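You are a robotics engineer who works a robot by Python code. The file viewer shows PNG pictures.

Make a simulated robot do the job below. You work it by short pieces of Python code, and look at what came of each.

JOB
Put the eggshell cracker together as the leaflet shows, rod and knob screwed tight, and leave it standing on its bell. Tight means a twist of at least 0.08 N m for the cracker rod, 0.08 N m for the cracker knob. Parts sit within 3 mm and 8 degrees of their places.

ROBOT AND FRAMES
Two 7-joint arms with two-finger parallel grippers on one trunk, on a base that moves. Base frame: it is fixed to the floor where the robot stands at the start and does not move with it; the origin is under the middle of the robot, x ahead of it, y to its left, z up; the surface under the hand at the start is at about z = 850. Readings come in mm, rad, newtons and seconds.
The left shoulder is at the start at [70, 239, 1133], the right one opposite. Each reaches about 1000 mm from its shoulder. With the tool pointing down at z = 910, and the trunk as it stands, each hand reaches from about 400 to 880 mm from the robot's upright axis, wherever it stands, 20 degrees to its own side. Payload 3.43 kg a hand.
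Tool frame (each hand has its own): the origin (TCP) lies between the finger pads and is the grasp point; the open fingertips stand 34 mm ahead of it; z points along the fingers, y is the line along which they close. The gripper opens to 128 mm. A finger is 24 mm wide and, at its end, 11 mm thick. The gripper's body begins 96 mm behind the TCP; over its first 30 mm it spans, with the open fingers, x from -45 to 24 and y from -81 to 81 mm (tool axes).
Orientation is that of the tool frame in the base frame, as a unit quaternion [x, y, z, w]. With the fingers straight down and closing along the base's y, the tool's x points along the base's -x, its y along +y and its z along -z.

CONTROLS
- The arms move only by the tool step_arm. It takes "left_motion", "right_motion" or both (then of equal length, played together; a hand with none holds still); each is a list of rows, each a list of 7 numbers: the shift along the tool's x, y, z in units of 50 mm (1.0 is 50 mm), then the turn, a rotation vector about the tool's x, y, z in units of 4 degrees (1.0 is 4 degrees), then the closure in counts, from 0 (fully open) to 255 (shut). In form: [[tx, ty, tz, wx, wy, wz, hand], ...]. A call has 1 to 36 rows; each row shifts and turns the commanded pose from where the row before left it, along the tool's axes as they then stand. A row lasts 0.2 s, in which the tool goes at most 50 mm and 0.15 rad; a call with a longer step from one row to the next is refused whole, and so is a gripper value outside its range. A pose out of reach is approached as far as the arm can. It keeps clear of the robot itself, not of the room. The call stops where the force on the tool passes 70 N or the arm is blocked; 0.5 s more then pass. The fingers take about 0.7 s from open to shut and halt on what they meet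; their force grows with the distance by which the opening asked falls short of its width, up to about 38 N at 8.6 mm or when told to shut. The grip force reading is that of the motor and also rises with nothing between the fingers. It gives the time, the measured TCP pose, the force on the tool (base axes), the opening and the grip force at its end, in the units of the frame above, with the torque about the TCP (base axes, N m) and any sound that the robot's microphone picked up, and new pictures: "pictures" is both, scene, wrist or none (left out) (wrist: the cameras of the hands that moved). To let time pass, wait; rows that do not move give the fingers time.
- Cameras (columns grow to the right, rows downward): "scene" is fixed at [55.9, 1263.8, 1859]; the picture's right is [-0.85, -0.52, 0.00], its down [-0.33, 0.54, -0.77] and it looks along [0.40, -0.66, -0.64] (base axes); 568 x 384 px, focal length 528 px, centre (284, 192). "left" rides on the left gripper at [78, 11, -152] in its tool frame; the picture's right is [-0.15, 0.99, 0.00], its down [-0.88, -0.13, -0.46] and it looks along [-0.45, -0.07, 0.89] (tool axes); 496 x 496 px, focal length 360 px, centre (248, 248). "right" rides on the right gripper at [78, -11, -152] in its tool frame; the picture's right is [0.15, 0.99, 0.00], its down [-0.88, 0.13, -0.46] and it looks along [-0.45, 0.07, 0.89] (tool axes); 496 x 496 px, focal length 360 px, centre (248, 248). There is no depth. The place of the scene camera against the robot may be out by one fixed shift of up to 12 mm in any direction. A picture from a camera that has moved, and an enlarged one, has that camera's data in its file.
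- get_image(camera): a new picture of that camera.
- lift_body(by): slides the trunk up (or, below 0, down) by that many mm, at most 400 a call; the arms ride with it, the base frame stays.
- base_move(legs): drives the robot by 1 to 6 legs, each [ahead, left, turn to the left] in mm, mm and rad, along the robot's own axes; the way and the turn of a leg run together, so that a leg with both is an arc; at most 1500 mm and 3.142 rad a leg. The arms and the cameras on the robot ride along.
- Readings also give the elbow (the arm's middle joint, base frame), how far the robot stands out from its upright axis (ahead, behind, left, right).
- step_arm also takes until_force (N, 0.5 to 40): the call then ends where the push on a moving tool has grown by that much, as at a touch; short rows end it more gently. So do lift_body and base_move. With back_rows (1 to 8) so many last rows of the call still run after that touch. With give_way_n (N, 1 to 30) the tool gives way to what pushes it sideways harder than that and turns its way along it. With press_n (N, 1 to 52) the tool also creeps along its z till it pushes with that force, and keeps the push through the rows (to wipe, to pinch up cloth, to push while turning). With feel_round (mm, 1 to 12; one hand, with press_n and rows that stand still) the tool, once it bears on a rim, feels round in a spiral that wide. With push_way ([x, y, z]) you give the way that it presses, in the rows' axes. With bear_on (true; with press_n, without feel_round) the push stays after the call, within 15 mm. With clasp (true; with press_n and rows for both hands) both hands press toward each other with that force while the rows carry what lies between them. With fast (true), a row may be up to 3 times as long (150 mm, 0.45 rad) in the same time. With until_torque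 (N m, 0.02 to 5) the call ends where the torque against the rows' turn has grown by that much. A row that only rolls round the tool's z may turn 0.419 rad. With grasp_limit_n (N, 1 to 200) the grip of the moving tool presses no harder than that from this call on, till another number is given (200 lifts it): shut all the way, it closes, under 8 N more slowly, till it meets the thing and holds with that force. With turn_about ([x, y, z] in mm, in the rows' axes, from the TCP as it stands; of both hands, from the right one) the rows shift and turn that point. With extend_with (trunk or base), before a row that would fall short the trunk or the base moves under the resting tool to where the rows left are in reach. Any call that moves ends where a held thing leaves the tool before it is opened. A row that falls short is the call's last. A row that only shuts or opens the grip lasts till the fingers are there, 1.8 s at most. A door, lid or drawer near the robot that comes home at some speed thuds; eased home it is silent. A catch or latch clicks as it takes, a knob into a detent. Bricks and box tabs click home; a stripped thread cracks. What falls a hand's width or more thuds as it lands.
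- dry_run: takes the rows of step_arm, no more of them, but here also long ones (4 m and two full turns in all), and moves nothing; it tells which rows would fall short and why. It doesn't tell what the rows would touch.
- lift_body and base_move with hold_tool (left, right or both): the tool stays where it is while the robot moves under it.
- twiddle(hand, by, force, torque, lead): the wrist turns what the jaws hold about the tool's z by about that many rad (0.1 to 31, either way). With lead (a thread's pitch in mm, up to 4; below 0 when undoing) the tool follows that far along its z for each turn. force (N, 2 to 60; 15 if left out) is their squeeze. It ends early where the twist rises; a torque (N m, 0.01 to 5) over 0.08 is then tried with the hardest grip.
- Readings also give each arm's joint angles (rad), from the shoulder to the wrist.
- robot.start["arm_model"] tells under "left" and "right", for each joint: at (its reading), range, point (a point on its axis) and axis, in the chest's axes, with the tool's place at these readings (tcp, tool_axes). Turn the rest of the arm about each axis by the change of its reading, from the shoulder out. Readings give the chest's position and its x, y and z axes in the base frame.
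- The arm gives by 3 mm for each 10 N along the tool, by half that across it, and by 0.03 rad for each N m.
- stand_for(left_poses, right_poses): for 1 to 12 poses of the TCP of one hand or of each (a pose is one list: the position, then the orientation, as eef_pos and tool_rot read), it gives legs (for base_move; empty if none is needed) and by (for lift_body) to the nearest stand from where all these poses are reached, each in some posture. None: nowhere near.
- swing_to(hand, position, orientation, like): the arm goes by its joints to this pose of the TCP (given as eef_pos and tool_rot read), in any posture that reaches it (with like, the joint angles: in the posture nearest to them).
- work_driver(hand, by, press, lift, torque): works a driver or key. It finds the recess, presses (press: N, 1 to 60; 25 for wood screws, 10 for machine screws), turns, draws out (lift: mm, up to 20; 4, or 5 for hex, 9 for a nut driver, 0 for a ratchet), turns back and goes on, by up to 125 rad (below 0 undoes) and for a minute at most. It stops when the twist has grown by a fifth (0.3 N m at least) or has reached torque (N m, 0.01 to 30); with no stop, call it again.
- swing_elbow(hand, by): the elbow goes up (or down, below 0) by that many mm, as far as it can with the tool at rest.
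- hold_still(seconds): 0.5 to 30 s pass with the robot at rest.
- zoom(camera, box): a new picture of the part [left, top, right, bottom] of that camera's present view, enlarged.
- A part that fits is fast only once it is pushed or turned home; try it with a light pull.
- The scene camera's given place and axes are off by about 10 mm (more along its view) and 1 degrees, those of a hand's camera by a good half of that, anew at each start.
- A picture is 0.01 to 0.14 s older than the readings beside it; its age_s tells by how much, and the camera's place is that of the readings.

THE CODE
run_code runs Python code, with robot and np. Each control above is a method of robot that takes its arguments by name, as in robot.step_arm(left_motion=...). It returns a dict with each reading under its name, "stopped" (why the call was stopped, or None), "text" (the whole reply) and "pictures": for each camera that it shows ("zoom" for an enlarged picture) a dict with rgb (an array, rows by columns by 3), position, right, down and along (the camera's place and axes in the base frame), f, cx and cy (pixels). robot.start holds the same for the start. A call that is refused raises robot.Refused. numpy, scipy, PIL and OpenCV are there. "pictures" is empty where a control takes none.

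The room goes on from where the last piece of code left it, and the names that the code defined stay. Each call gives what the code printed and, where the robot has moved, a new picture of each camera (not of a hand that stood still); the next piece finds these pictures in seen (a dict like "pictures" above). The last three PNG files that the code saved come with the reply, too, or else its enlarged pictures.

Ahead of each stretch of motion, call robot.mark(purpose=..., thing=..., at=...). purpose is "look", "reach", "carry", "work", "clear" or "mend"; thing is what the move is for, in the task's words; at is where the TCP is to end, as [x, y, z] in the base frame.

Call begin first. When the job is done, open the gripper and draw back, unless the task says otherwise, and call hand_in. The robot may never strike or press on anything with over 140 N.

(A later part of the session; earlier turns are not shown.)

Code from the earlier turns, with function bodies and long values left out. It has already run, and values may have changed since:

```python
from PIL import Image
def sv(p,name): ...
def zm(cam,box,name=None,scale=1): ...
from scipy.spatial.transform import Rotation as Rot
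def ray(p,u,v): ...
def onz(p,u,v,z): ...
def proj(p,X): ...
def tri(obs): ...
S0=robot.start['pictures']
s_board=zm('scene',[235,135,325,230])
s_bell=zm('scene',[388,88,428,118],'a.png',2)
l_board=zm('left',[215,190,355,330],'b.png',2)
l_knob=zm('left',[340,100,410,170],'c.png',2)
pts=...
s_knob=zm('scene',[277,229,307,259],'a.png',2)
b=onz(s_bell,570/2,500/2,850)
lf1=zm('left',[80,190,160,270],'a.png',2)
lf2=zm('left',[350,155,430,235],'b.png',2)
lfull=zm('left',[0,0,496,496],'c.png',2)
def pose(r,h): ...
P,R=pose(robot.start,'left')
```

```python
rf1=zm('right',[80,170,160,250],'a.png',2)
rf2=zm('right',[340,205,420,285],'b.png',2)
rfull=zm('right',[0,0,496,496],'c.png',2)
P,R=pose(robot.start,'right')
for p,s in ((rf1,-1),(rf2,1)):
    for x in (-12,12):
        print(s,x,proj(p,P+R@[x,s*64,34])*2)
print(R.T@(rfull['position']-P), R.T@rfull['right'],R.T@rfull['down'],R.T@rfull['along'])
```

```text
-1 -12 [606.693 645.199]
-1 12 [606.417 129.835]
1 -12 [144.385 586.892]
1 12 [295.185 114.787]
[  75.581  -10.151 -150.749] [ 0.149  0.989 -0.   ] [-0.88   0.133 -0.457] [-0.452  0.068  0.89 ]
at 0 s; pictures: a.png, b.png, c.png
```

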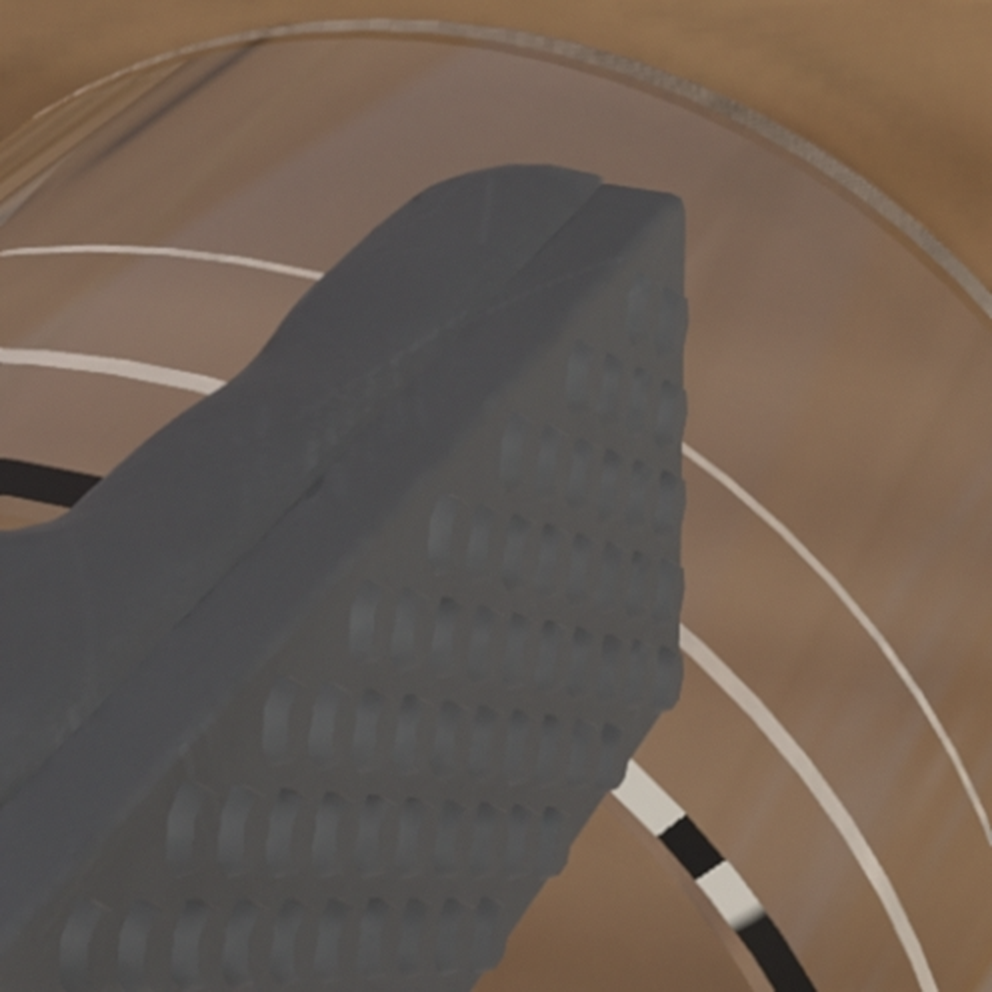

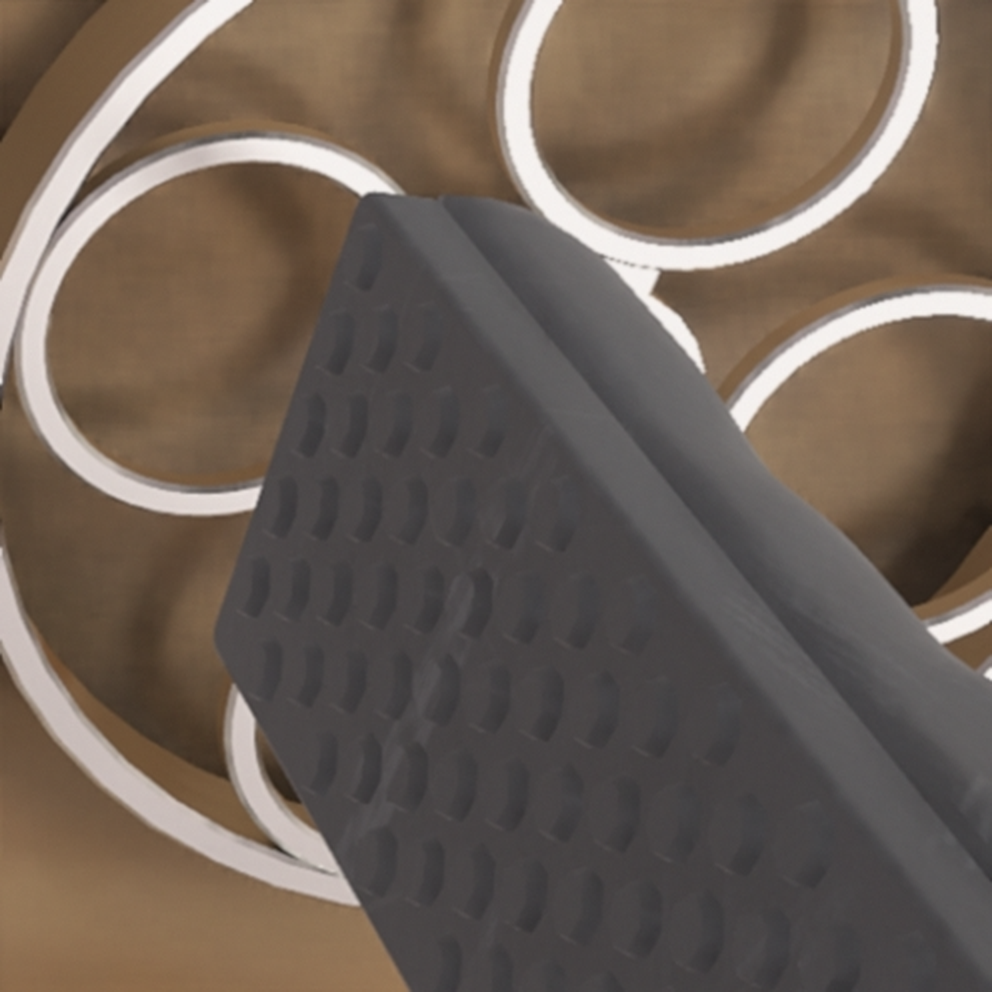

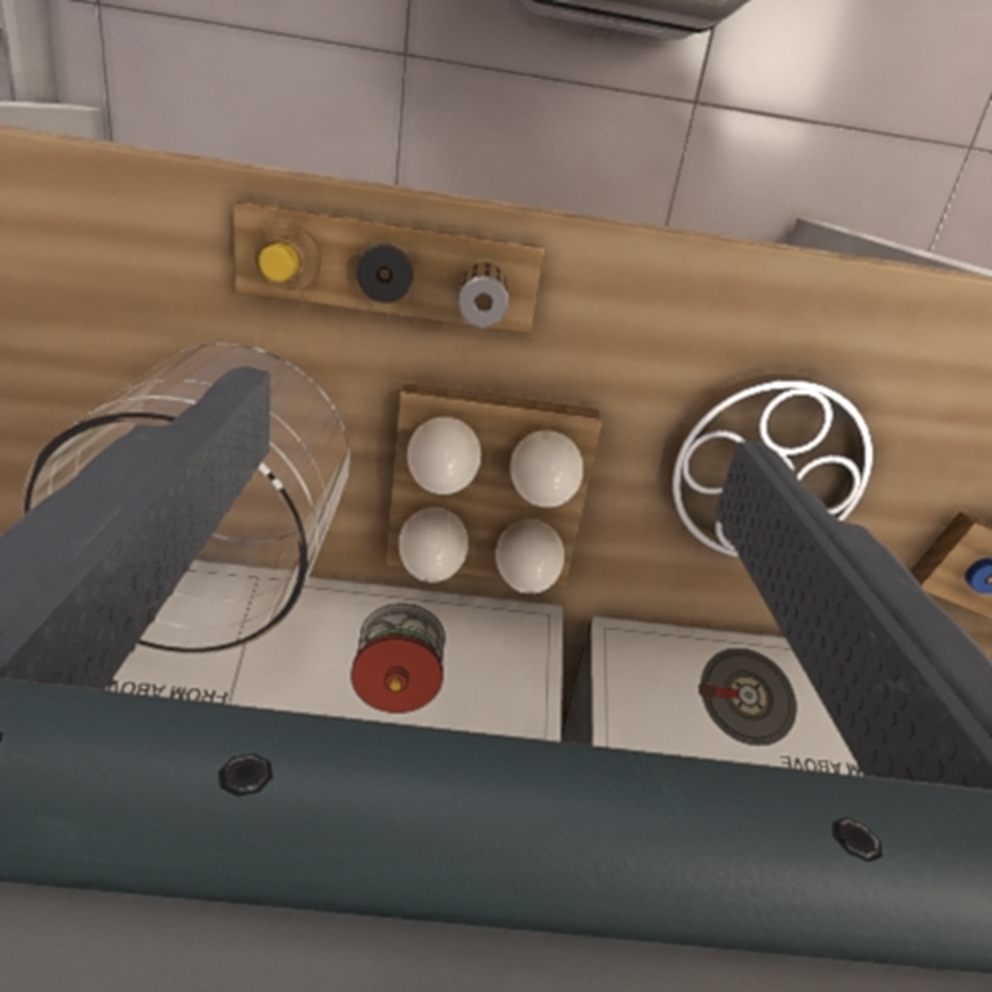

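```python
r_a=zm('right',[105,85,325,305],'a.png',2)
s_a=zm('scene',[350,65,450,165],'b.png',2)
l_a=zm('left',[0,160,240,400],'c.png',2)
```

```text
at 0 s; pictures: a.png, b.png, c.png
```

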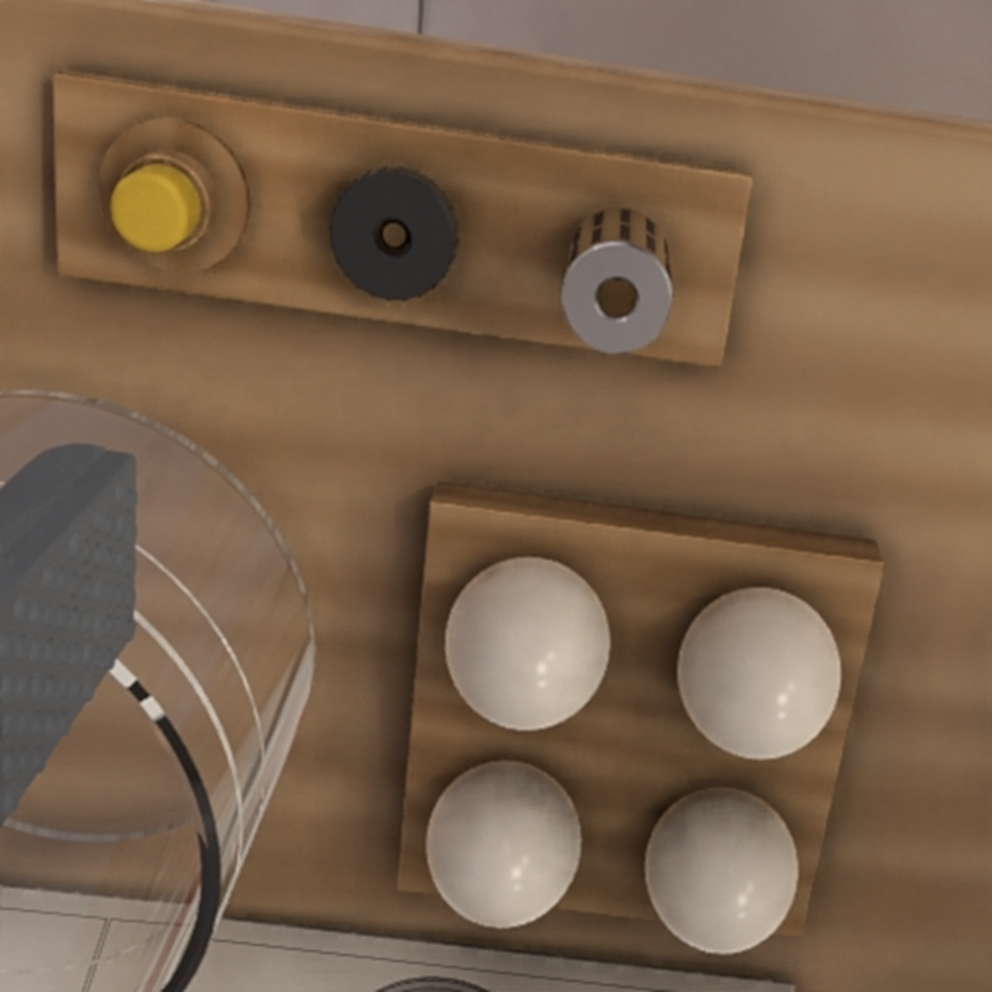

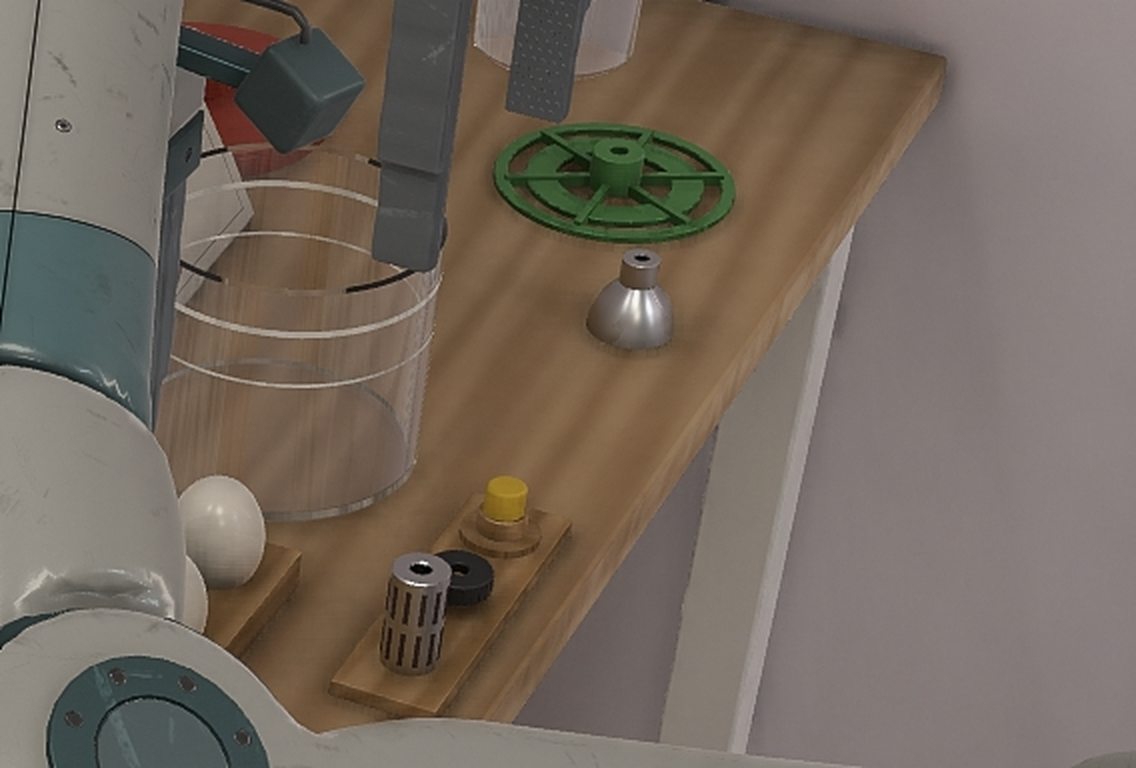

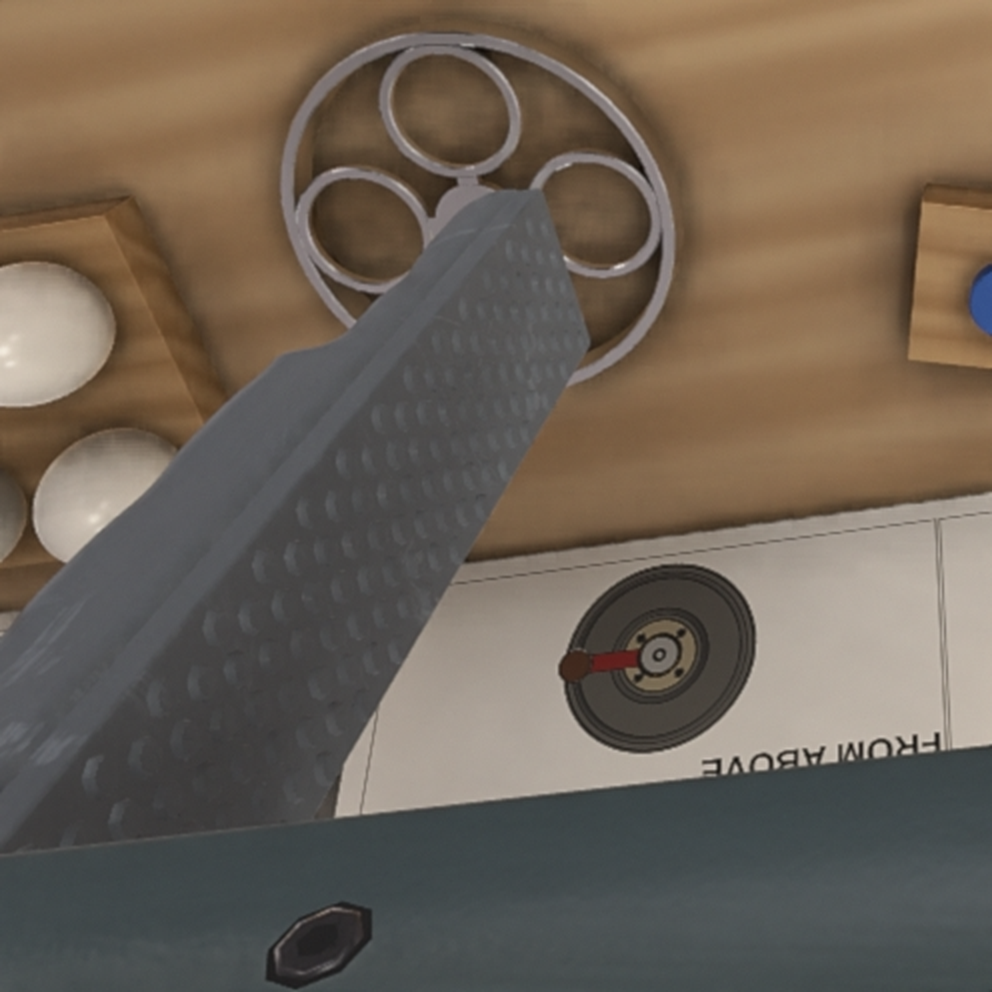

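```python
r_b=zm('right',[276,175,496,395],'a.png',2)
s_b=zm('scene',[205,190,305,290],'b.png',2)
l_b=zm('left',[326,110,496,280],'c.png',2)
```

```text
at 0 s; pictures: a.png, b.png, c.png
```

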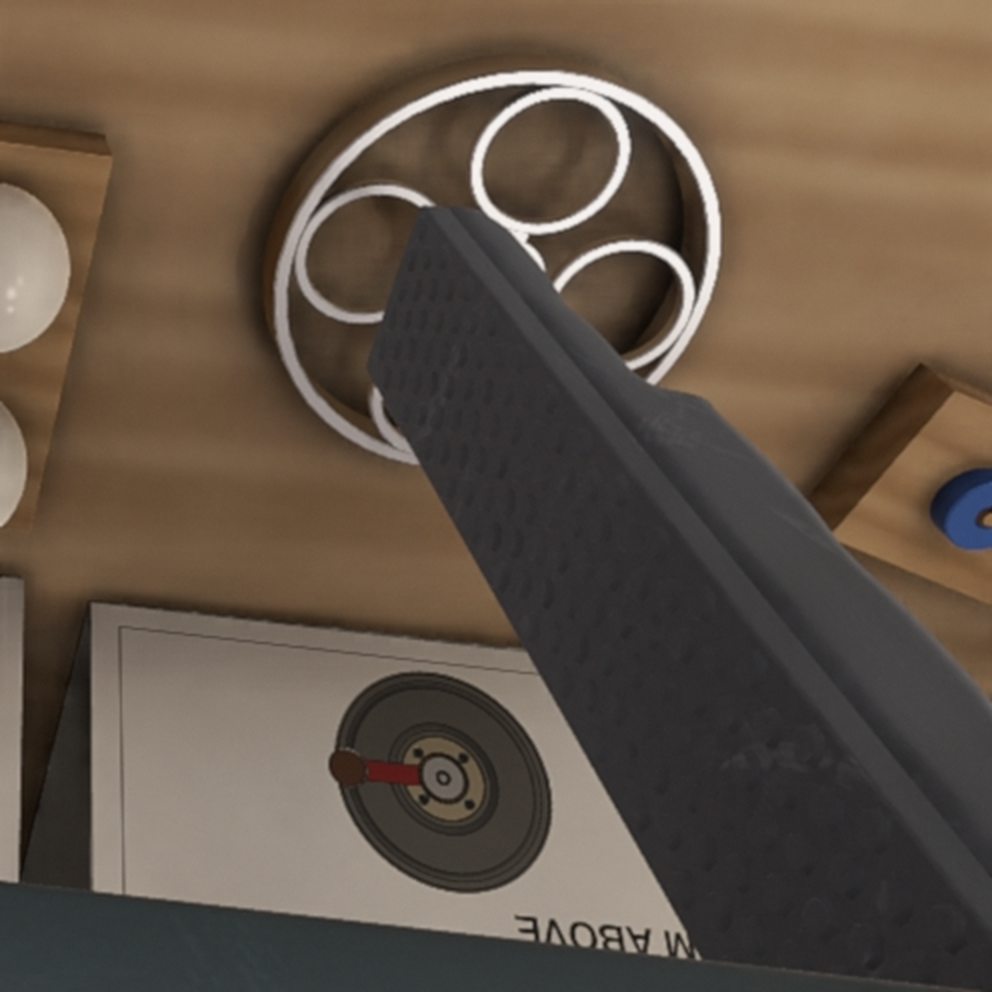

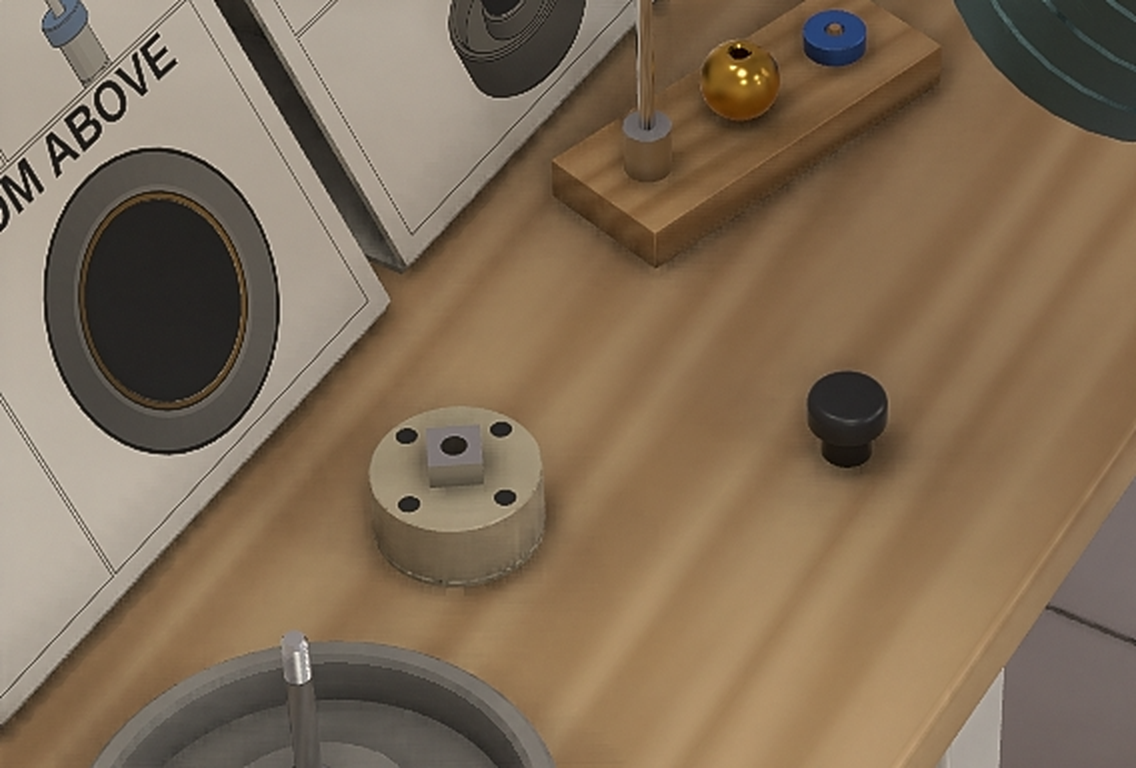

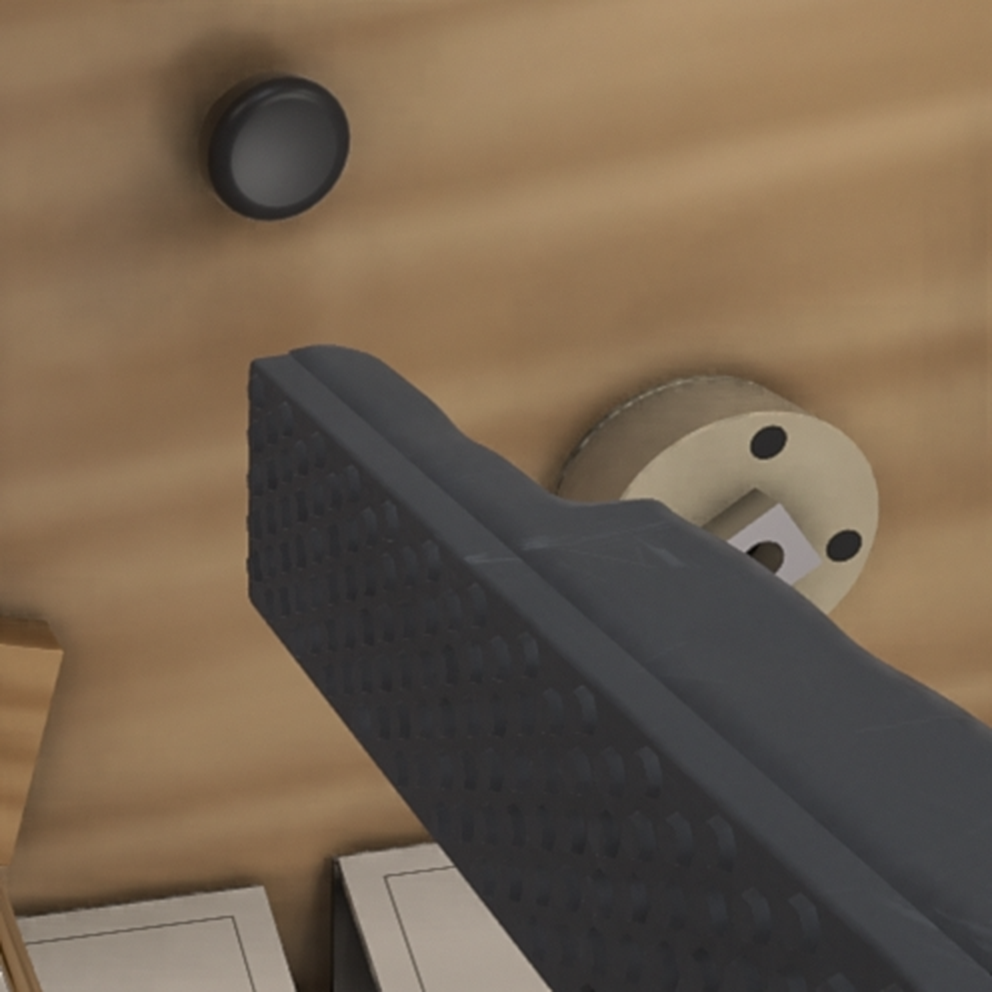

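```python
from scipy.optimize import least_squares
# observation store: (cam, pic, name, u, v, sigma in base px)
OBS=[];FIX=[]
def ob(cam,p,name,u,v,s=0.5,sc=2): OBS.append((cam,{k:v_ for k,v_ in p.items() if k!='rgb'},name,u/sc,v/sc,s))
def fx(cam,p,X,u,v,s=0.7,sc=2): FIX.append((cam,{k:v_ for k,v_ in p.items() if k!='rgb'},np.array(X,float),u/sc,v/sc,s))
for k,(a,b) in pts.items():
    ob('scene',s_board,k,*a); ob('left',l_board,k,*b)
ob('scene',s_knob,'knobtop',553,320); ob('left',l_knob,'knobtop',492,511)
ob('scene',s_b,'h1',505,497); ob('left',l_b,'h1',768,441)
ob('scene',s_b,'h2',408,504); ob('left',l_b,'h2',843,545)
ob('scene',s_b,'lf1',411,234); ob('left',l_b,'lf1',233,917)
ob('scene',s_b,'lf2',368,301); ob('left',l_b,'lf2',385,877)
ob('scene',s_board,'fa',584,156); ob('left',l_a,'fa',659,654); ob('right',r_b,'fa',443,778)
ob('right',r_b,'bc2',952,389); ob('right',r_b,'bc2low',920,363); ob('left',l_board,'bc2low',64,100); ob('scene',s_board,'bc2low',757,529,1)
ob('right',r_a,'eb1',883,562); ob('left',l_a,'eb1',102,215)
ob('right',r_a,'eb1low',877,541); ob('left',l_a,'eb1low',131,197)
ob('right',r_b,'ring1',551,160); ob('left',l_a,'ring1',451,111)
ob('right',r_a,'eb2',431,501); ob('scene',s_a,'eb2',300,552)
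ob('right',r_a,'cyl',617,297); ob('scene',s_a,'cyl',421,569)
ob('right',r_a,'yel',153,208); ob('scene',s_a,'yel',507,486)
ob('right',r_a,'sb1',54,75); ob('scene',s_a,'sb1',571,521)
ob('right',r_a,'sb2',721,366); ob('scene',s_a,'sb2',330,683)
PL,RL=pose(robot.start,'left');PR,RR=pose(robot.start,'right')
for p,X,uv in ((lf1,[12,-64,34],(633,193)),(lf1,[-12,-64,34],(781,662)),(lf2,[12,64,34],(233,206)),(lf2,[-12,64,34],(230,718))): fx('left',p,PL+RL@X,*uv,s=1.5)
for p,X,uv in ((rf1,[12,-64,34],(684,194)),(rf1,[-12,-64,34],(680,700)),(rf2,[12,64,34],(363,191)),(rf2,[-12,64,34],(212,646))): fx('right',p,PR+RR@X,*uv,s=1.5)
fx('scene',s_a,PR+RR@[12,-64,34],563,123,s=0.6); fx('scene',s_a,PR+RR@[-12,-64,34],505,109,s=0.6)
F0={'scene':528.,'left':360.,'right':360.}
CAL={c:np.zeros(7) for c in F0}
def corr(cam,p,c=None):
    c=CAL[cam] if c is None else c
    M=np.stack([p['right'],p['down'],p['along']],1)
    U,_,Vt=np.linalg.svd(M);M=U@Vt
    M2=M@Rot.from_rotvec(c[3:6]).as_matrix()
    q=dict(p);q.update(position=np.array(p['position'])+M@c[:3],right=M2[:,0],down=M2[:,1],along=M2[:,2],f=p['f']*(1+c[6]));return q
LM={}
EXTRA=[lambda L:(L['bc1low'][2]-L['bc2low'][2])/.5,lambda L:(L['eb1low'][2]-L['bc2low'][2])/.5,lambda L:(L['bc1low'][2]-850)/5,
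 lambda L:(L['rodtip'][0]-L['collar_top'][0])/.7,lambda L:(L['rodtip'][1]-L['collar_top'][1])/.7]+[(lambda L,k=k:(L[k][2]-L['bc1'][2])/.4) for k in('bc2','bc3','bc4')]
def BA(verbose=True,fs=0.005):
    cams=list(F0)
    names=sorted({o[2] for o in OBS if sum(q[2]==o[2] for q in OBS)>1})
    for n in names:
        if n not in LM: LM[n]=tri([(corr(o[0],o[1]),o[3],o[4]) for o in OBS if o[2]==n])[0]
    x0=np.concatenate([CAL[c] for c in cams]+[LM[n] for n in names])
    O=[o for o in OBS if o[2] in names]
    def f(x):
        C={c:x[7*i:7*i+7] for i,c in enumerate(cams)};L={n:x[21+3*i:24+3*i] for i,n in enumerate(names)}
        r=[];cache={}
        for cam,p,n,u,v,s in O+FIX:
            q=corr(cam,p,C[cam]);X=L[n] if isinstance(n,str) else n
            r+=list((proj(q,X)-[u,v])*F0[cam]/p['f']/s)
        for c in cams:
            r+=list(C[c][:3]/(12 if c=='scene' else 5))+list(C[c][3:6]/(0.017 if c=='scene' else 0.01))+[C[c][6]/fs]
        r+=[e(L) for e in EXTRA]
        return np.array(r)
    s=least_squares(f,x0,x_scale=np.concatenate([[1,1,1,.002,.002,.002,.002]*3,np.ones(3*len(names))]),loss='soft_l1',f_scale=2,max_nfev=25)
    for i,c in enumerate(cams): CAL[c]=s.x[7*i:7*i+7]
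    for i,n in enumerate(names): LM[n]=s.x[21+3*i:24+3*i]
    r=f(s.x)
    if verbose:
        for c in cams: print(c,CAL[c][:3].round(1),np.degrees(CAL[c][3:6]).round(2),CAL[c][6].round(4))
        for n in names: print(n,LM[n].round(1))
        print('rms',np.sqrt(np.mean(r**2)))
        for i,o in enumerate(O+FIX):
            if np.abs(r[2*i:2*i+2]).max()>1.3: print('  res',o[0],o[2],(r[2*i:2*i+2]*o[5]).round(2))
BA()
q=corr('scene',s_bell); zt=LM['bc1low'][2]
b=onz(q,570/2,500/2,zt);print('bell',b)
print('edge',onz(corr('left',lfull),0,121,zt),onz(corr('left',lfull),490,33,zt),onz(corr('right',rfull),0,63,zt),onz(corr('scene',s_a),945/2,57/2,zt))
print('green',onz(corr('scene',s_a),615/2,182/2,zt),'crock',onz(corr('scene',s_a),290/2,442/2,zt))
```

```text
scene [-3.9 -2.1  2.3] [0.05 1.1  0.7 ] 0.0004
left [-0.   4.9  5.1] [-0.41 -0.21  0.06] -0.0004
right [-4.  -3.1 -0.3] [-0.09  0.23 -0.29] 0.0002
ballc [655.8 273.6 876.8]
balltop [655.5 273.6 891.1]
bc1 [647.1 348.2 863.5]
bc1low [646.5 348.2 847.3]
bc2 [607.7 203.7 863.4]
bc2low [607.5 203.7 847.3]
bc3 [661.6 189.4 863.5]
bc4 [700.7 334.4 863.5]
collar_top [668.2 319.  883.2]
cyl [ 507.2 -134.9  902.7]
eb1 [574.3 -53.2 863.8]
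eb1low [574.4 -52.8 847.4]
eb2 [ 575.3 -175.   865.2]
fa [749.1  87.2 890.8]
h1 [615.8 494.2 873.1]
h2 [642.  513.  872.8]
knobtop [541.7 393.6 871.9]
lf1 [727.  388.4 856.8]
lf2 [721.2 424.9 856.2]
ring1 [558.3  65.6 860.9]
ringtop [642.3 225.1 873. ]
rodtip [ 668.1  318.9 1022.9]
sb1 [ 486.  -275.2  855.1]
sb2 [ 530.9 -104.7  854. ]
yel [ 507.6 -243.7  883.8]
rms 0.27080669500266413
bell [ 525.698 -466.097  847.26 ]
edge [463.888 -44.11  847.26 ] [456.24  522.593 847.26 ] [ 467.671 -398.965  847.26 ] [ 477.19  -826.295  847.26 ]
green [ 582.912 -601.514  847.26 ] crock [ 626.532 -284.529  847.26 ]
at 0 s; pictures: none, as the robot has not moved
```

```python
def scale(cam,p,X):
    q=corr(cam,p);return ((np.array(X)-q['position'])@q['along'])/q['f']/2
print('ring d',128*scale('left',l_board,LM['ringtop']),'hole',38*scale('left',l_board,LM['ringtop']))
print('ball d',161*scale('left',l_board,LM['ballc']),'hole',44*scale('left',l_board,LM['balltop']))
print('collar d',98*scale('left',l_board,LM['collar_top']),'rod',45*scale('left',l_board,LM['rodtip']),32*scale('left',l_board,LM['collar_top']))
print('knob d',270*scale('scene',s_knob,LM['knobtop']),'neck',167*scale('scene',s_knob,LM['knobtop']-[0,0,20]))
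print('bell d',287*scale('scene',s_bell,b)*.975,'neck',127*scale('scene',s_bell,b+[0,0,35])*.975)
import cv2
def overlay(cam,p,circles,name,sc=2,axis=None):
    q=corr(cam,p);im=cv2.resize(np.asarray(p['rgb']).astype('uint8'),None,fx=sc,fy=sc,interpolation=cv2.INTER_CUBIC)
    for c,r in circles:
        for a in np.linspace(0,2*np.pi,48 if r>0 else 1,endpoint=False):
            u=proj(q,np.array(c)+[r*np.cos(a),r*np.sin(a),0])*sc
            cv2.circle(im,(int(round(u[0])),int(round(u[1]))),1 if r>0 else 3,(255,0,0),-1)
    Image.fromarray(im).save(name)
overlay('scene',s_bell,[(b,20.5),(b+[0,0,24.5],9),(b+[0,0,38.5],9),(b+[0,0,8],19.5),(b+[0,0,17],15.5)],'a.png')
k=LM['knobtop'];overlay('scene',s_knob,[(k,11.5),(k-[0,0,3],14.5),(k-[0,0,12],14.5),(k-[0,0,25],9)],'b.png')
def Rtool(heading,pitch):
    # z along heading, pitched down by pitch; tool x (camera side) up/back
    h,p=np.radians(heading),np.radians(pitch)
    z=np.array([np.cos(h)*np.cos(p),np.sin(h)*np.cos(p),-np.sin(p)])
    x=np.array([np.cos(h)*np.sin(p),np.sin(h)*np.sin(p),np.cos(p)])
    return np.stack([x,np.cross(z,x),z],1)
print(Rtool(180,90))
AM=robot.start['arm_model']
def fk(h,q,r=None,all=False):
    m=AM[h];r=r or robot.start
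    T=np.eye(3);t=np.zeros(3);ps=[]
    for i in range(7):
        a=np.array(m['axis'][i]);a=a/np.linalg.norm(a);p=np.array(m['point'][i])
        ps.append(T@p+t)
        Ri=Rot.from_rotvec(a*(q[i]-m['at'][i])).as_matrix()
        t=T@(p-Ri@p)+t;T=T@Ri
    C=np.array(r['chest axes']).T;c=np.array(r['chest position'])
    P=C@(T@m['tcp']+t)+c;R=C@T@np.array(m['tool_axes']).T
    if all: return P,R,[C@p+c for p in ps]
    return P,R
print(fk('right',robot.start['right_joint angles'],all=True))
def ik(h,P,R,q0,r=None):
    lo,hi=np.array(AM[h]['range']).T
    q0=np.clip(q0,lo+1e-3,hi-1e-3)
    def f(q):
        p,Rr=fk(h,q,r);return np.concatenate([(p-P),300*Rot.from_matrix(Rr@R.T).as_rotvec(),0.5*(q-q0)])
    s=least_squares(f,q0,bounds=(lo,hi));return s.x,np.linalg.norm(s.fun[:6])
for hd,pt,X in ((0,35,b),(20,35,b),(40,35,b),(60,35,b),(50,35,[530,230,847]),(70,35,[530,230,847])):
    R=Rtool(hd,pt);P=np.array(X)+[0,0,12]-R[:,2]*28
    q,e=ik('right',P,R,robot.start['right_joint angles']);print(hd,q,e,fk('right',q,all=True)[2][3])
```

```text
ring d 23.684607782877865 hole 7.031367935541867
ball d 29.748913566401967 hole 7.90787402924352
collar d 17.980107699433653 rod 6.064293571116319 5.871055575325274
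knob d 27.870293734104276 neck 17.395464047409217
bell d 40.97792265041757 neck 17.92914743040265
[[-1.  0. -0.]
 [ 0.  1.  0.]
 [ 0.  0. -1.]]
(array([ 501.763, -128.338, 1125.153]), array([[-1.   ,  0.002,  0.003],
       [ 0.002,  1.   , -0.001],
       [-0.003, -0.001, -1.   ]]), [array([  69.702, -164.1  , 1132.314]), array([  69.702, -240.3  , 1132.252]), array([ 174.099, -308.191, 1164.055]), array([ 431.078, -439.961, 1250.987]), array([ 473.591, -345.148, 1294.35 ]), array([ 501.061, -128.004, 1361.16 ]), array([ 501.228, -128.005, 1306.158])])
0 [ 1.923  1.683 -2.331  2.392 -2.846  0.779  1.279] 0.011631007637284212 [  54.666 -668.62  1102.847]
20 [ 2.424  1.932 -2.566  2.209 -1.98   0.638  0.11 ] 0.008416341229340872 [   1.758 -647.329 1012.868]
40 [ 1.467  1.691 -1.83   1.975 -0.885  0.442 -1.005] 0.0028699792389064982 [  48.718 -669.338 1126.073]
60 [ 1.424  1.575 -1.759  1.718 -0.581  0.836 -1.474] 0.0018752720825303388 [  98.553 -668.796 1121.829]
50 [ 0.702 -0.004 -1.068  2.051 -2.862  1.432  0.504] 0.006940051706824503 [ 358.119 -210.051  815.391]
70 [ 0.66   0.013 -0.866  1.964 -2.473  1.334  0.014] 0.003341925261797586 [ 349.114 -221.005  806.591]
at 0 s; pictures: a.png, b.png
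```

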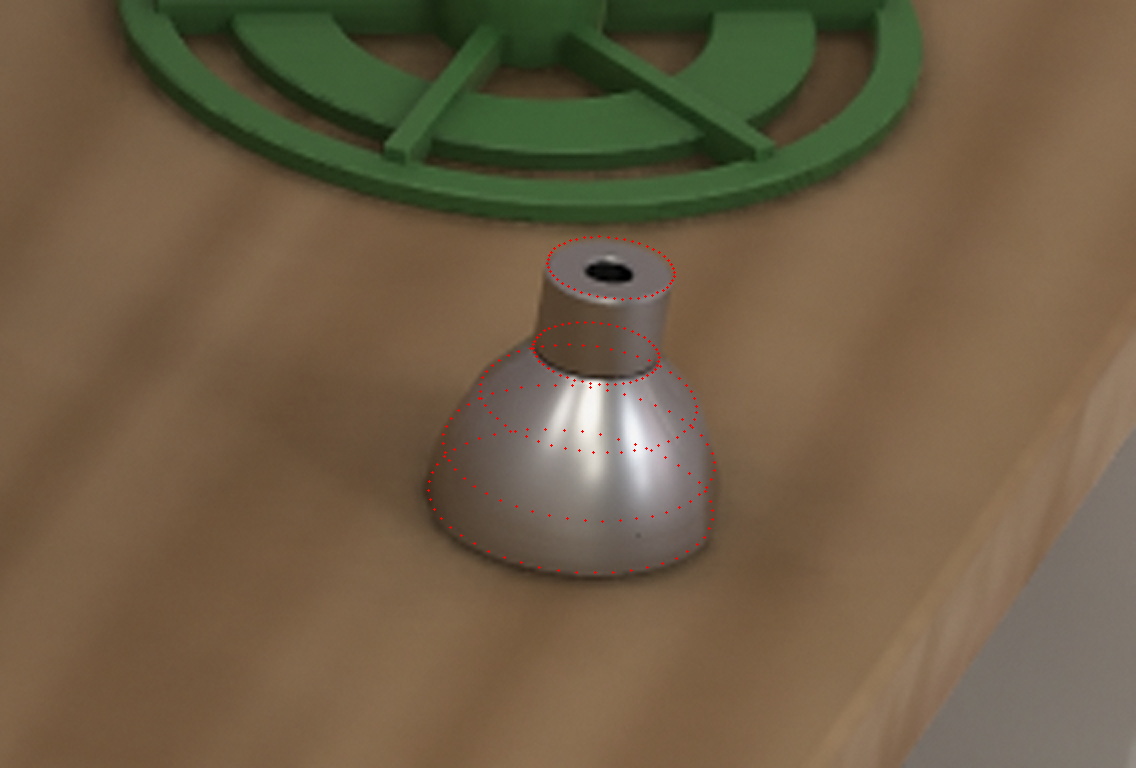

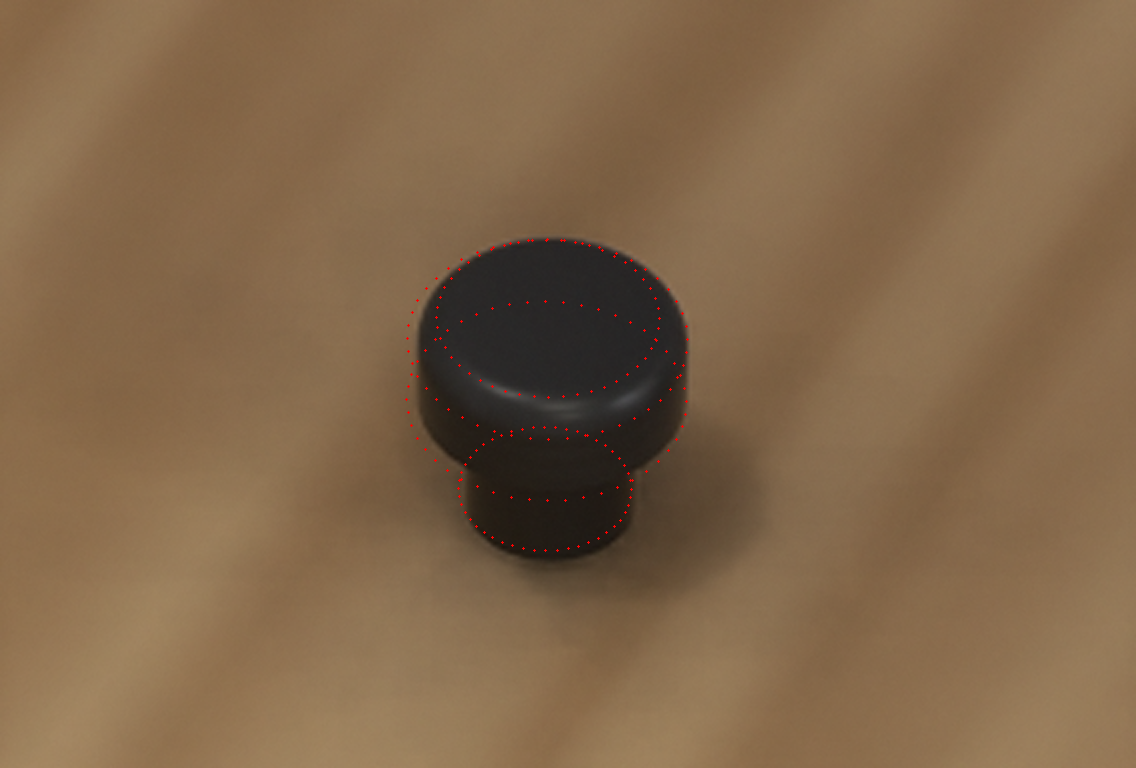

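```python
from scipy.interpolate import CubicSpline, PchipInterpolator
from scipy.spatial.transform import Slerp
ST=dict(robot.start); GRIP={'left':0,'right':0}
def upd(r):
    for k,v in r.items():
        if k not in('pictures',): ST[k]=v
    return r
def cnt(w): return float(np.clip(255*(1-w/128.),0,255))
def Rdn(heading,pitch): return Rtool(heading,pitch)@np.diag([-1,-1,1.])   # camera below / behind
def poses2rows(P0,R0,ps,gs):
    rows=[]
    for (P,R),g in zip(ps,gs):
        rows.append([*(R0.T@(P-P0)/50),*(np.degrees(Rot.from_matrix(R0.T@R).as_rotvec())/4),g]);P0,R0=P,R
    return [[float(x) for x in r] for r in rows]
def plan(h,wps,R1=None,g=None,v=40,w=0.12,start=None,nmin=2,n=None,gspan=(0,0.8),rspan=(0,1)):
    P0,R0=start or pose(ST,h); R1=R0 if R1 is None else R1
    W=np.array([P0]+[np.array(x,float) for x in wps]);d=np.r_[0,np.cumsum(np.maximum(np.linalg.norm(np.diff(W,axis=0),axis=1),1e-3))]
    sp=PchipInterpolator(d/d[-1],W);D=sp(np.linspace(0,1,400));L=np.r_[0,np.cumsum(np.linalg.norm(np.diff(D,axis=0),axis=1)+1e-9)]
    rv=Rot.from_matrix(R0.T@R1).as_rotvec()
    n=n or int(max(nmin,np.ceil(1.3*max(L[-1]/v,np.linalg.norm(rv)/w/(rspan[1]-rspan[0])))))
    t=(np.arange(n)+.5)/n;vel=np.minimum(1,np.minimum(t,1-t)/0.23);s=np.cumsum(vel)/vel.sum()
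    ps=[(np.array([np.interp(si*L[-1],L,D[:,k]) for k in range(3)]),R0@Rot.from_rotvec(rv*np.clip((si-rspan[0])/(rspan[1]-rspan[0]),0,1)).as_matrix()) for si in s]
    g0=GRIP[h];g=g0 if g is None else g
    gs=[g0+(g-g0)*np.clip(((i+1)/n-gspan[0])/(gspan[1]-gspan[0]),0,1) for i in range(n)]
    return poses2rows(P0,R0,ps,gs)
def show(h,r=None):
    r=r or ST;P,R=pose(r,h)
    print(h,'P',P,'z',R[:,2],'x',R[:,0],'F',r[h+'_wrist_force'],'T',r[h+'_ft_torque'],'w',r[h+'_gripper_width'],'gf',r[h+'_grasp_force'],'\n  q',r[h+'_joint angles'],'elb',r[h+'_elbow'],'stop',r['stopped'])
def go(h,wps,R1=None,g=None,kw={},**k):
    rows=plan(h,wps,R1,g,**k);r=upd(robot.step_arm(**{h+'_motion':rows},**kw));GRIP[h]=rows[-1][6];show(h,r)
    for l in r['text'].split('\n'):
        if 'sound' in l or 'heard' in l: print(l)
    return r
ZT=847.3;bell=b.copy()
Rg=Rdn(20,40);Pg=bell+[0,0,2.5]-Rg@[12,0,34];Ppre=Pg-Rg[:,2]*55+[0,0,25]
print(Rg,Pg,Ppre)
rows=plan('right',[[470,-340,1075],Ppre],Rg,cnt(72));print(len(rows))
print(robot.dry_run(right_motion=rows)['text'])
Rh=Rdn(50,40);Ph=np.array([525,160,ZT+2.5])-Rh@[12,0,34]
P0,R0=pose(ST,'right')
rows2=poses2rows(P0,R0,[(Ppre,Rg),(Pg,Rg),(Pg+[-30,60,100],Rg),(Ph+[-20,-60,100],Rh),(Ph,Rh)],[0]*5)
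d=robot.dry_run(right_motion=rows2);print(d)
q=np.array(ST['right_joint angles']);P,R=P0,R0
for row in rows:
    P=P+R@np.array(row[:3])*50;R=R@Rot.from_rotvec(np.radians(np.array(row[3:6])*4)).as_matrix()
    q,e=ik('right',P,R,q);print(P.round(0),q.round(2),round(e,1),fk('right',q,all=True)[2][3].round(0))
```

```text
[[-0.604 -0.342  0.72 ]
 [-0.22   0.94   0.262]
 [-0.766 -0.    -0.643]] [ 508.472 -472.367  880.807] [ 468.88  -486.777  941.161]
14
every row is in reach
{'stopped': None, 'text': 'right hand would fall short: row 4, 5 (row 4: joint 4 at its end (1 is at the shoulder); short by 448.0 mm and 0.471 rad; another posture of the arm reaches the last pose; with extend_with the robot looks for a place from which the rows are in reach)', 'right hand would fall short': 'row 4, 5 (row 4: joint 4 at its end (1 is at the shoulder); short by 448.0 mm and 0.471 rad; another posture of the arm reaches the last pose; with extend_with the robot looks for a place from which the rows are in reach)', 'pictures': {}}
[ 504. -133. 1124.] [ 1.86  0.57 -1.31  1.91 -1.19  1.87 -1.71] 0.0 [ 429. -445. 1249.]
[ 500. -151. 1123.] [ 1.86  0.62 -1.29  1.97 -1.21  1.86 -1.73] 0.0 [ 419. -464. 1246.]
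[ 494. -181. 1120.] [ 1.85  0.71 -1.27  2.05 -1.25  1.85 -1.77] 0.0 [ 399. -496. 1238.]
[ 486. -218. 1114.] [ 1.84  0.83 -1.24  2.15 -1.3   1.82 -1.84] 0.0 [ 368. -535. 1225.]
[ 479. -256. 1104.] [ 1.81  0.96 -1.22  2.24 -1.35  1.78 -1.93] 0.0 [ 330. -573. 1208.]
[ 473. -293. 1093.] [ 1.78  1.1  -1.19  2.31 -1.42  1.72 -2.04] 0.0 [ 285. -608. 1189.]
[ 470. -330. 1079.] [ 1.73  1.25 -1.18  2.36 -1.49  1.63 -2.18] 0.0 [ 231. -637. 1170.]
[ 470. -365. 1062.] [ 1.67  1.4  -1.2   2.38 -1.56  1.5  -2.33] 0.0 [ 172. -657. 1155.]
[ 469. -398. 1040.] [ 1.61  1.54 -1.25  2.4  -1.63  1.32 -2.48] 0.0 [ 113. -668. 1145.]
[ 469. -427. 1014.] [ 1.56  1.67 -1.33  2.39 -1.7   1.11 -2.62] 0.0 [  60. -670. 1140.]
[ 469. -453.  985.] [ 1.51  1.77 -1.44  2.36 -1.75  0.89 -2.76] 0.0 [  18. -667. 1139.]
[ 469. -472.  961.] [ 1.48  1.82 -1.54  2.32 -1.78  0.71 -2.87] 0.0 [  -4. -663. 1140.]
[ 469. -483.  946.] [ 1.46  1.84 -1.6   2.3  -1.78  0.6  -2.95] 0.0 [ -14. -662. 1140.]
[ 469. -487.  941.] [ 1.46  1.85 -1.61  2.29 -1.78  0.57 -2.97] 0.0 [ -16. -661. 1141.]
at 0 s; pictures: scene
```

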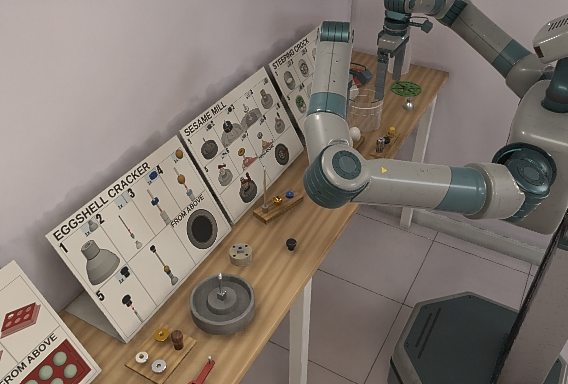

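```python
def simpath(h,ps,q=None,start=None,verbose=False):
    q=np.array(ST[h+'_joint angles']) if q is None else q;P0,R0=start or pose(ST,h);lo,hi=np.array(AM[h]['range']).T;out=[];me=0;mm=np.ones(7)*9
    for P1,R1 in ps:
        rv=Rot.from_matrix(R0.T@R1).as_rotvec();n=int(max(2,np.linalg.norm(P1-P0)/60,np.linalg.norm(rv)/.2))
        for s in np.arange(1,n+1)/n:
            q,e=ik(h,P0+(P1-P0)*s,R0@Rot.from_rotvec(rv*s).as_matrix(),q,ST);me=max(me,e);mm=np.minimum(mm,np.minimum(q-lo,hi-q))
        P0,R0=P1,R1
        if verbose: print('   ',P1.round(0),q.round(2),fk(h,q,ST,all=True)[2][3].round(0))
    return q,me,mm
P0,R0=pose(ST,'right')
for up in (0,1):
  for pt in (40,48):
    for h0,hm,h1 in ((0,50,70),(30,60,70),(60,70,80),(-20,30,60)):
        F=Rtool if up else Rdn;cx=-12 if up else 12
        def at(X,hd): R=F(hd,pt);return (np.array(X,float)-R@[cx,0,34],R)
        g=at(bell+[0,0,2.5],h0)
        ps=[(g[0]-g[1][:,2]*50+[0,0,25],g[1]),g,at(bell+[-10,30,100],h0),at([505,-250,ZT+100],hm),at([520,140,ZT+80],h1),at([525,160,ZT+2.5],h1)]
        d=robot.dry_run(right_motion=poses2rows(P0,R0,ps,[0]*len(ps)))['text']
        q,me,mm=simpath('right',ps)
        print(up,pt,(h0,hm,h1),d[:120],'|',q.round(2),round(me,1),mm.round(2))
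```

```text
0 40 (0, 50, 70) right hand would fall short: row 1 (row 1: joint 4 at its end (1 is at the shoulder); short by 119.0 mm and 0.279 rad; a | [ 1.27  0.37 -1.51  2.07 -2.3   0.89 -2.54] 8.2 [1.14 0.77 0.99 0.   0.19 0.19 0.  ]
0 40 (30, 60, 70) right hand would fall short: row 1, 2, 3, 5, 6 (row 1: joint 7 at its end (1 is at the shoulder); short by 56.0 mm and 0 | [-1.15  2.57  0.92  2.27 -2.55  0.26 -1.94] 145.8 [0.   0.   1.12 0.13 0.32 0.21 0.08]
0 40 (60, 70, 80) right hand would fall short: row 1, 2, 3, 4, 5 (row 1: joint 7 at its end (1 is at the shoulder); short by 164.0 mm and  | [-1.15  2.57  0.92  2.22 -2.17  0.15 -2.43] 205.6 [0.   0.   1.3  0.24 0.14 0.   0.  ]
0 40 (-20, 30, 60) right hand would fall short: row 1, 2, 3, 4, 5, 6 (row 1: joint 4 at its end (1 is at the shoulder); short by 133.0 mm a | [ 0.93  0.25 -1.16  2.13 -2.49  1.3  -2.61] 33.3 [1.13 0.65 1.16 0.   0.14 0.18 0.39]
0 48 (0, 50, 70) every row is in reach | [ 1.39  0.31 -1.58  2.02 -2.14  0.96 -2.53] 0.0 [1.14 0.71 0.93 0.05 0.5  0.18 0.05]
0 48 (30, 60, 70) right hand would fall short: row 1, 2, 3, 4, 5, 6 (row 1: joint 7 at its end (1 is at the shoulder); short by 47.0 mm an | [-1.15  2.57  0.98  2.25 -2.13  0.33 -2.32] 154.3 [0.   0.   1.19 0.16 0.63 0.2  0.11]
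0 48 (60, 70, 80) right hand would fall short: row 1, 2, 3, 4, 5 (row 1: joint 7 at its end (1 is at the shoulder); short by 150.0 mm and  | [-1.15  2.57  0.97  2.21 -1.81  0.26 -2.76] 185.8 [0.   0.   1.3  0.24 0.   0.   0.  ]
0 48 (-20, 30, 60) right hand would fall short: row 1, 4, 5, 6 (row 1: joint 4 at its end (1 is at the shoulder); short by 45.0 mm and 0.10 | [ 1.12  0.24 -1.29  2.07 -2.34  1.32 -2.5 ] 12.3 [1.13 0.64 0.98 0.   0.35 0.17 0.51]
1 40 (0, 50, 70) every row is in reach | [ 1.35  0.37 -1.61  2.07 -2.31  0.82  0.69] 0.0 [1.13 0.77 0.78 0.01 0.2  0.22 1.44]
1 40 (30, 60, 70) every row is in reach | [ 1.27  0.37 -1.51  2.07 -2.3   0.89  0.61] 0.0 [1.14 0.74 0.93 0.14 0.57 0.21 1.42]
1 40 (60, 70, 80) every row is in reach | [ 1.34  0.39 -1.57  1.99 -2.03  0.73  0.3 ] 0.0 [1.15 0.79 0.99 0.24 0.83 0.2  1.4 ]
1 40 (-20, 30, 60) right hand would fall short: row 1, 2, 3, 4, 5, 6 (row 1: joint 7 at its end (1 is at the shoulder); short by 175.0 mm a | [ 2.6  -0.4  -2.38  2.32 -2.86  0.67 -3.  ] 279.7 [0. 0. 0. 0. 0. 0. 0.]
1 48 (0, 50, 70) every row is in reach | [ 1.4   0.31 -1.58  2.02 -2.14  0.95  0.61] 0.0 [1.13 0.71 0.93 0.07 0.5  0.21 1.45]
1 48 (30, 60, 70) every row is in reach | [ 1.38  0.31 -1.56  2.02 -2.14  0.97  0.6 ] 0.0 [1.13 0.71 0.95 0.16 0.72 0.2  1.43]
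1 48 (60, 70, 80) every row is in reach | [ 1.41  0.33 -1.58  1.95 -1.94  0.86  0.3 ] 0.0 [1.15 0.73 0.98 0.25 0.93 0.2  1.41]
1 48 (-20, 30, 60) right hand would fall short: row 1, 2, 3, 4, 5, 6 (row 1: joint 7 at its end (1 is at the shoulder); short by 192.0 mm a | [ 2.63 -0.4  -2.39  2.27 -2.86  0.49 -3.  ] 283.6 [0. 0. 0. 0. 0. 0. 0.]
at 0 s; pictures: scene
```

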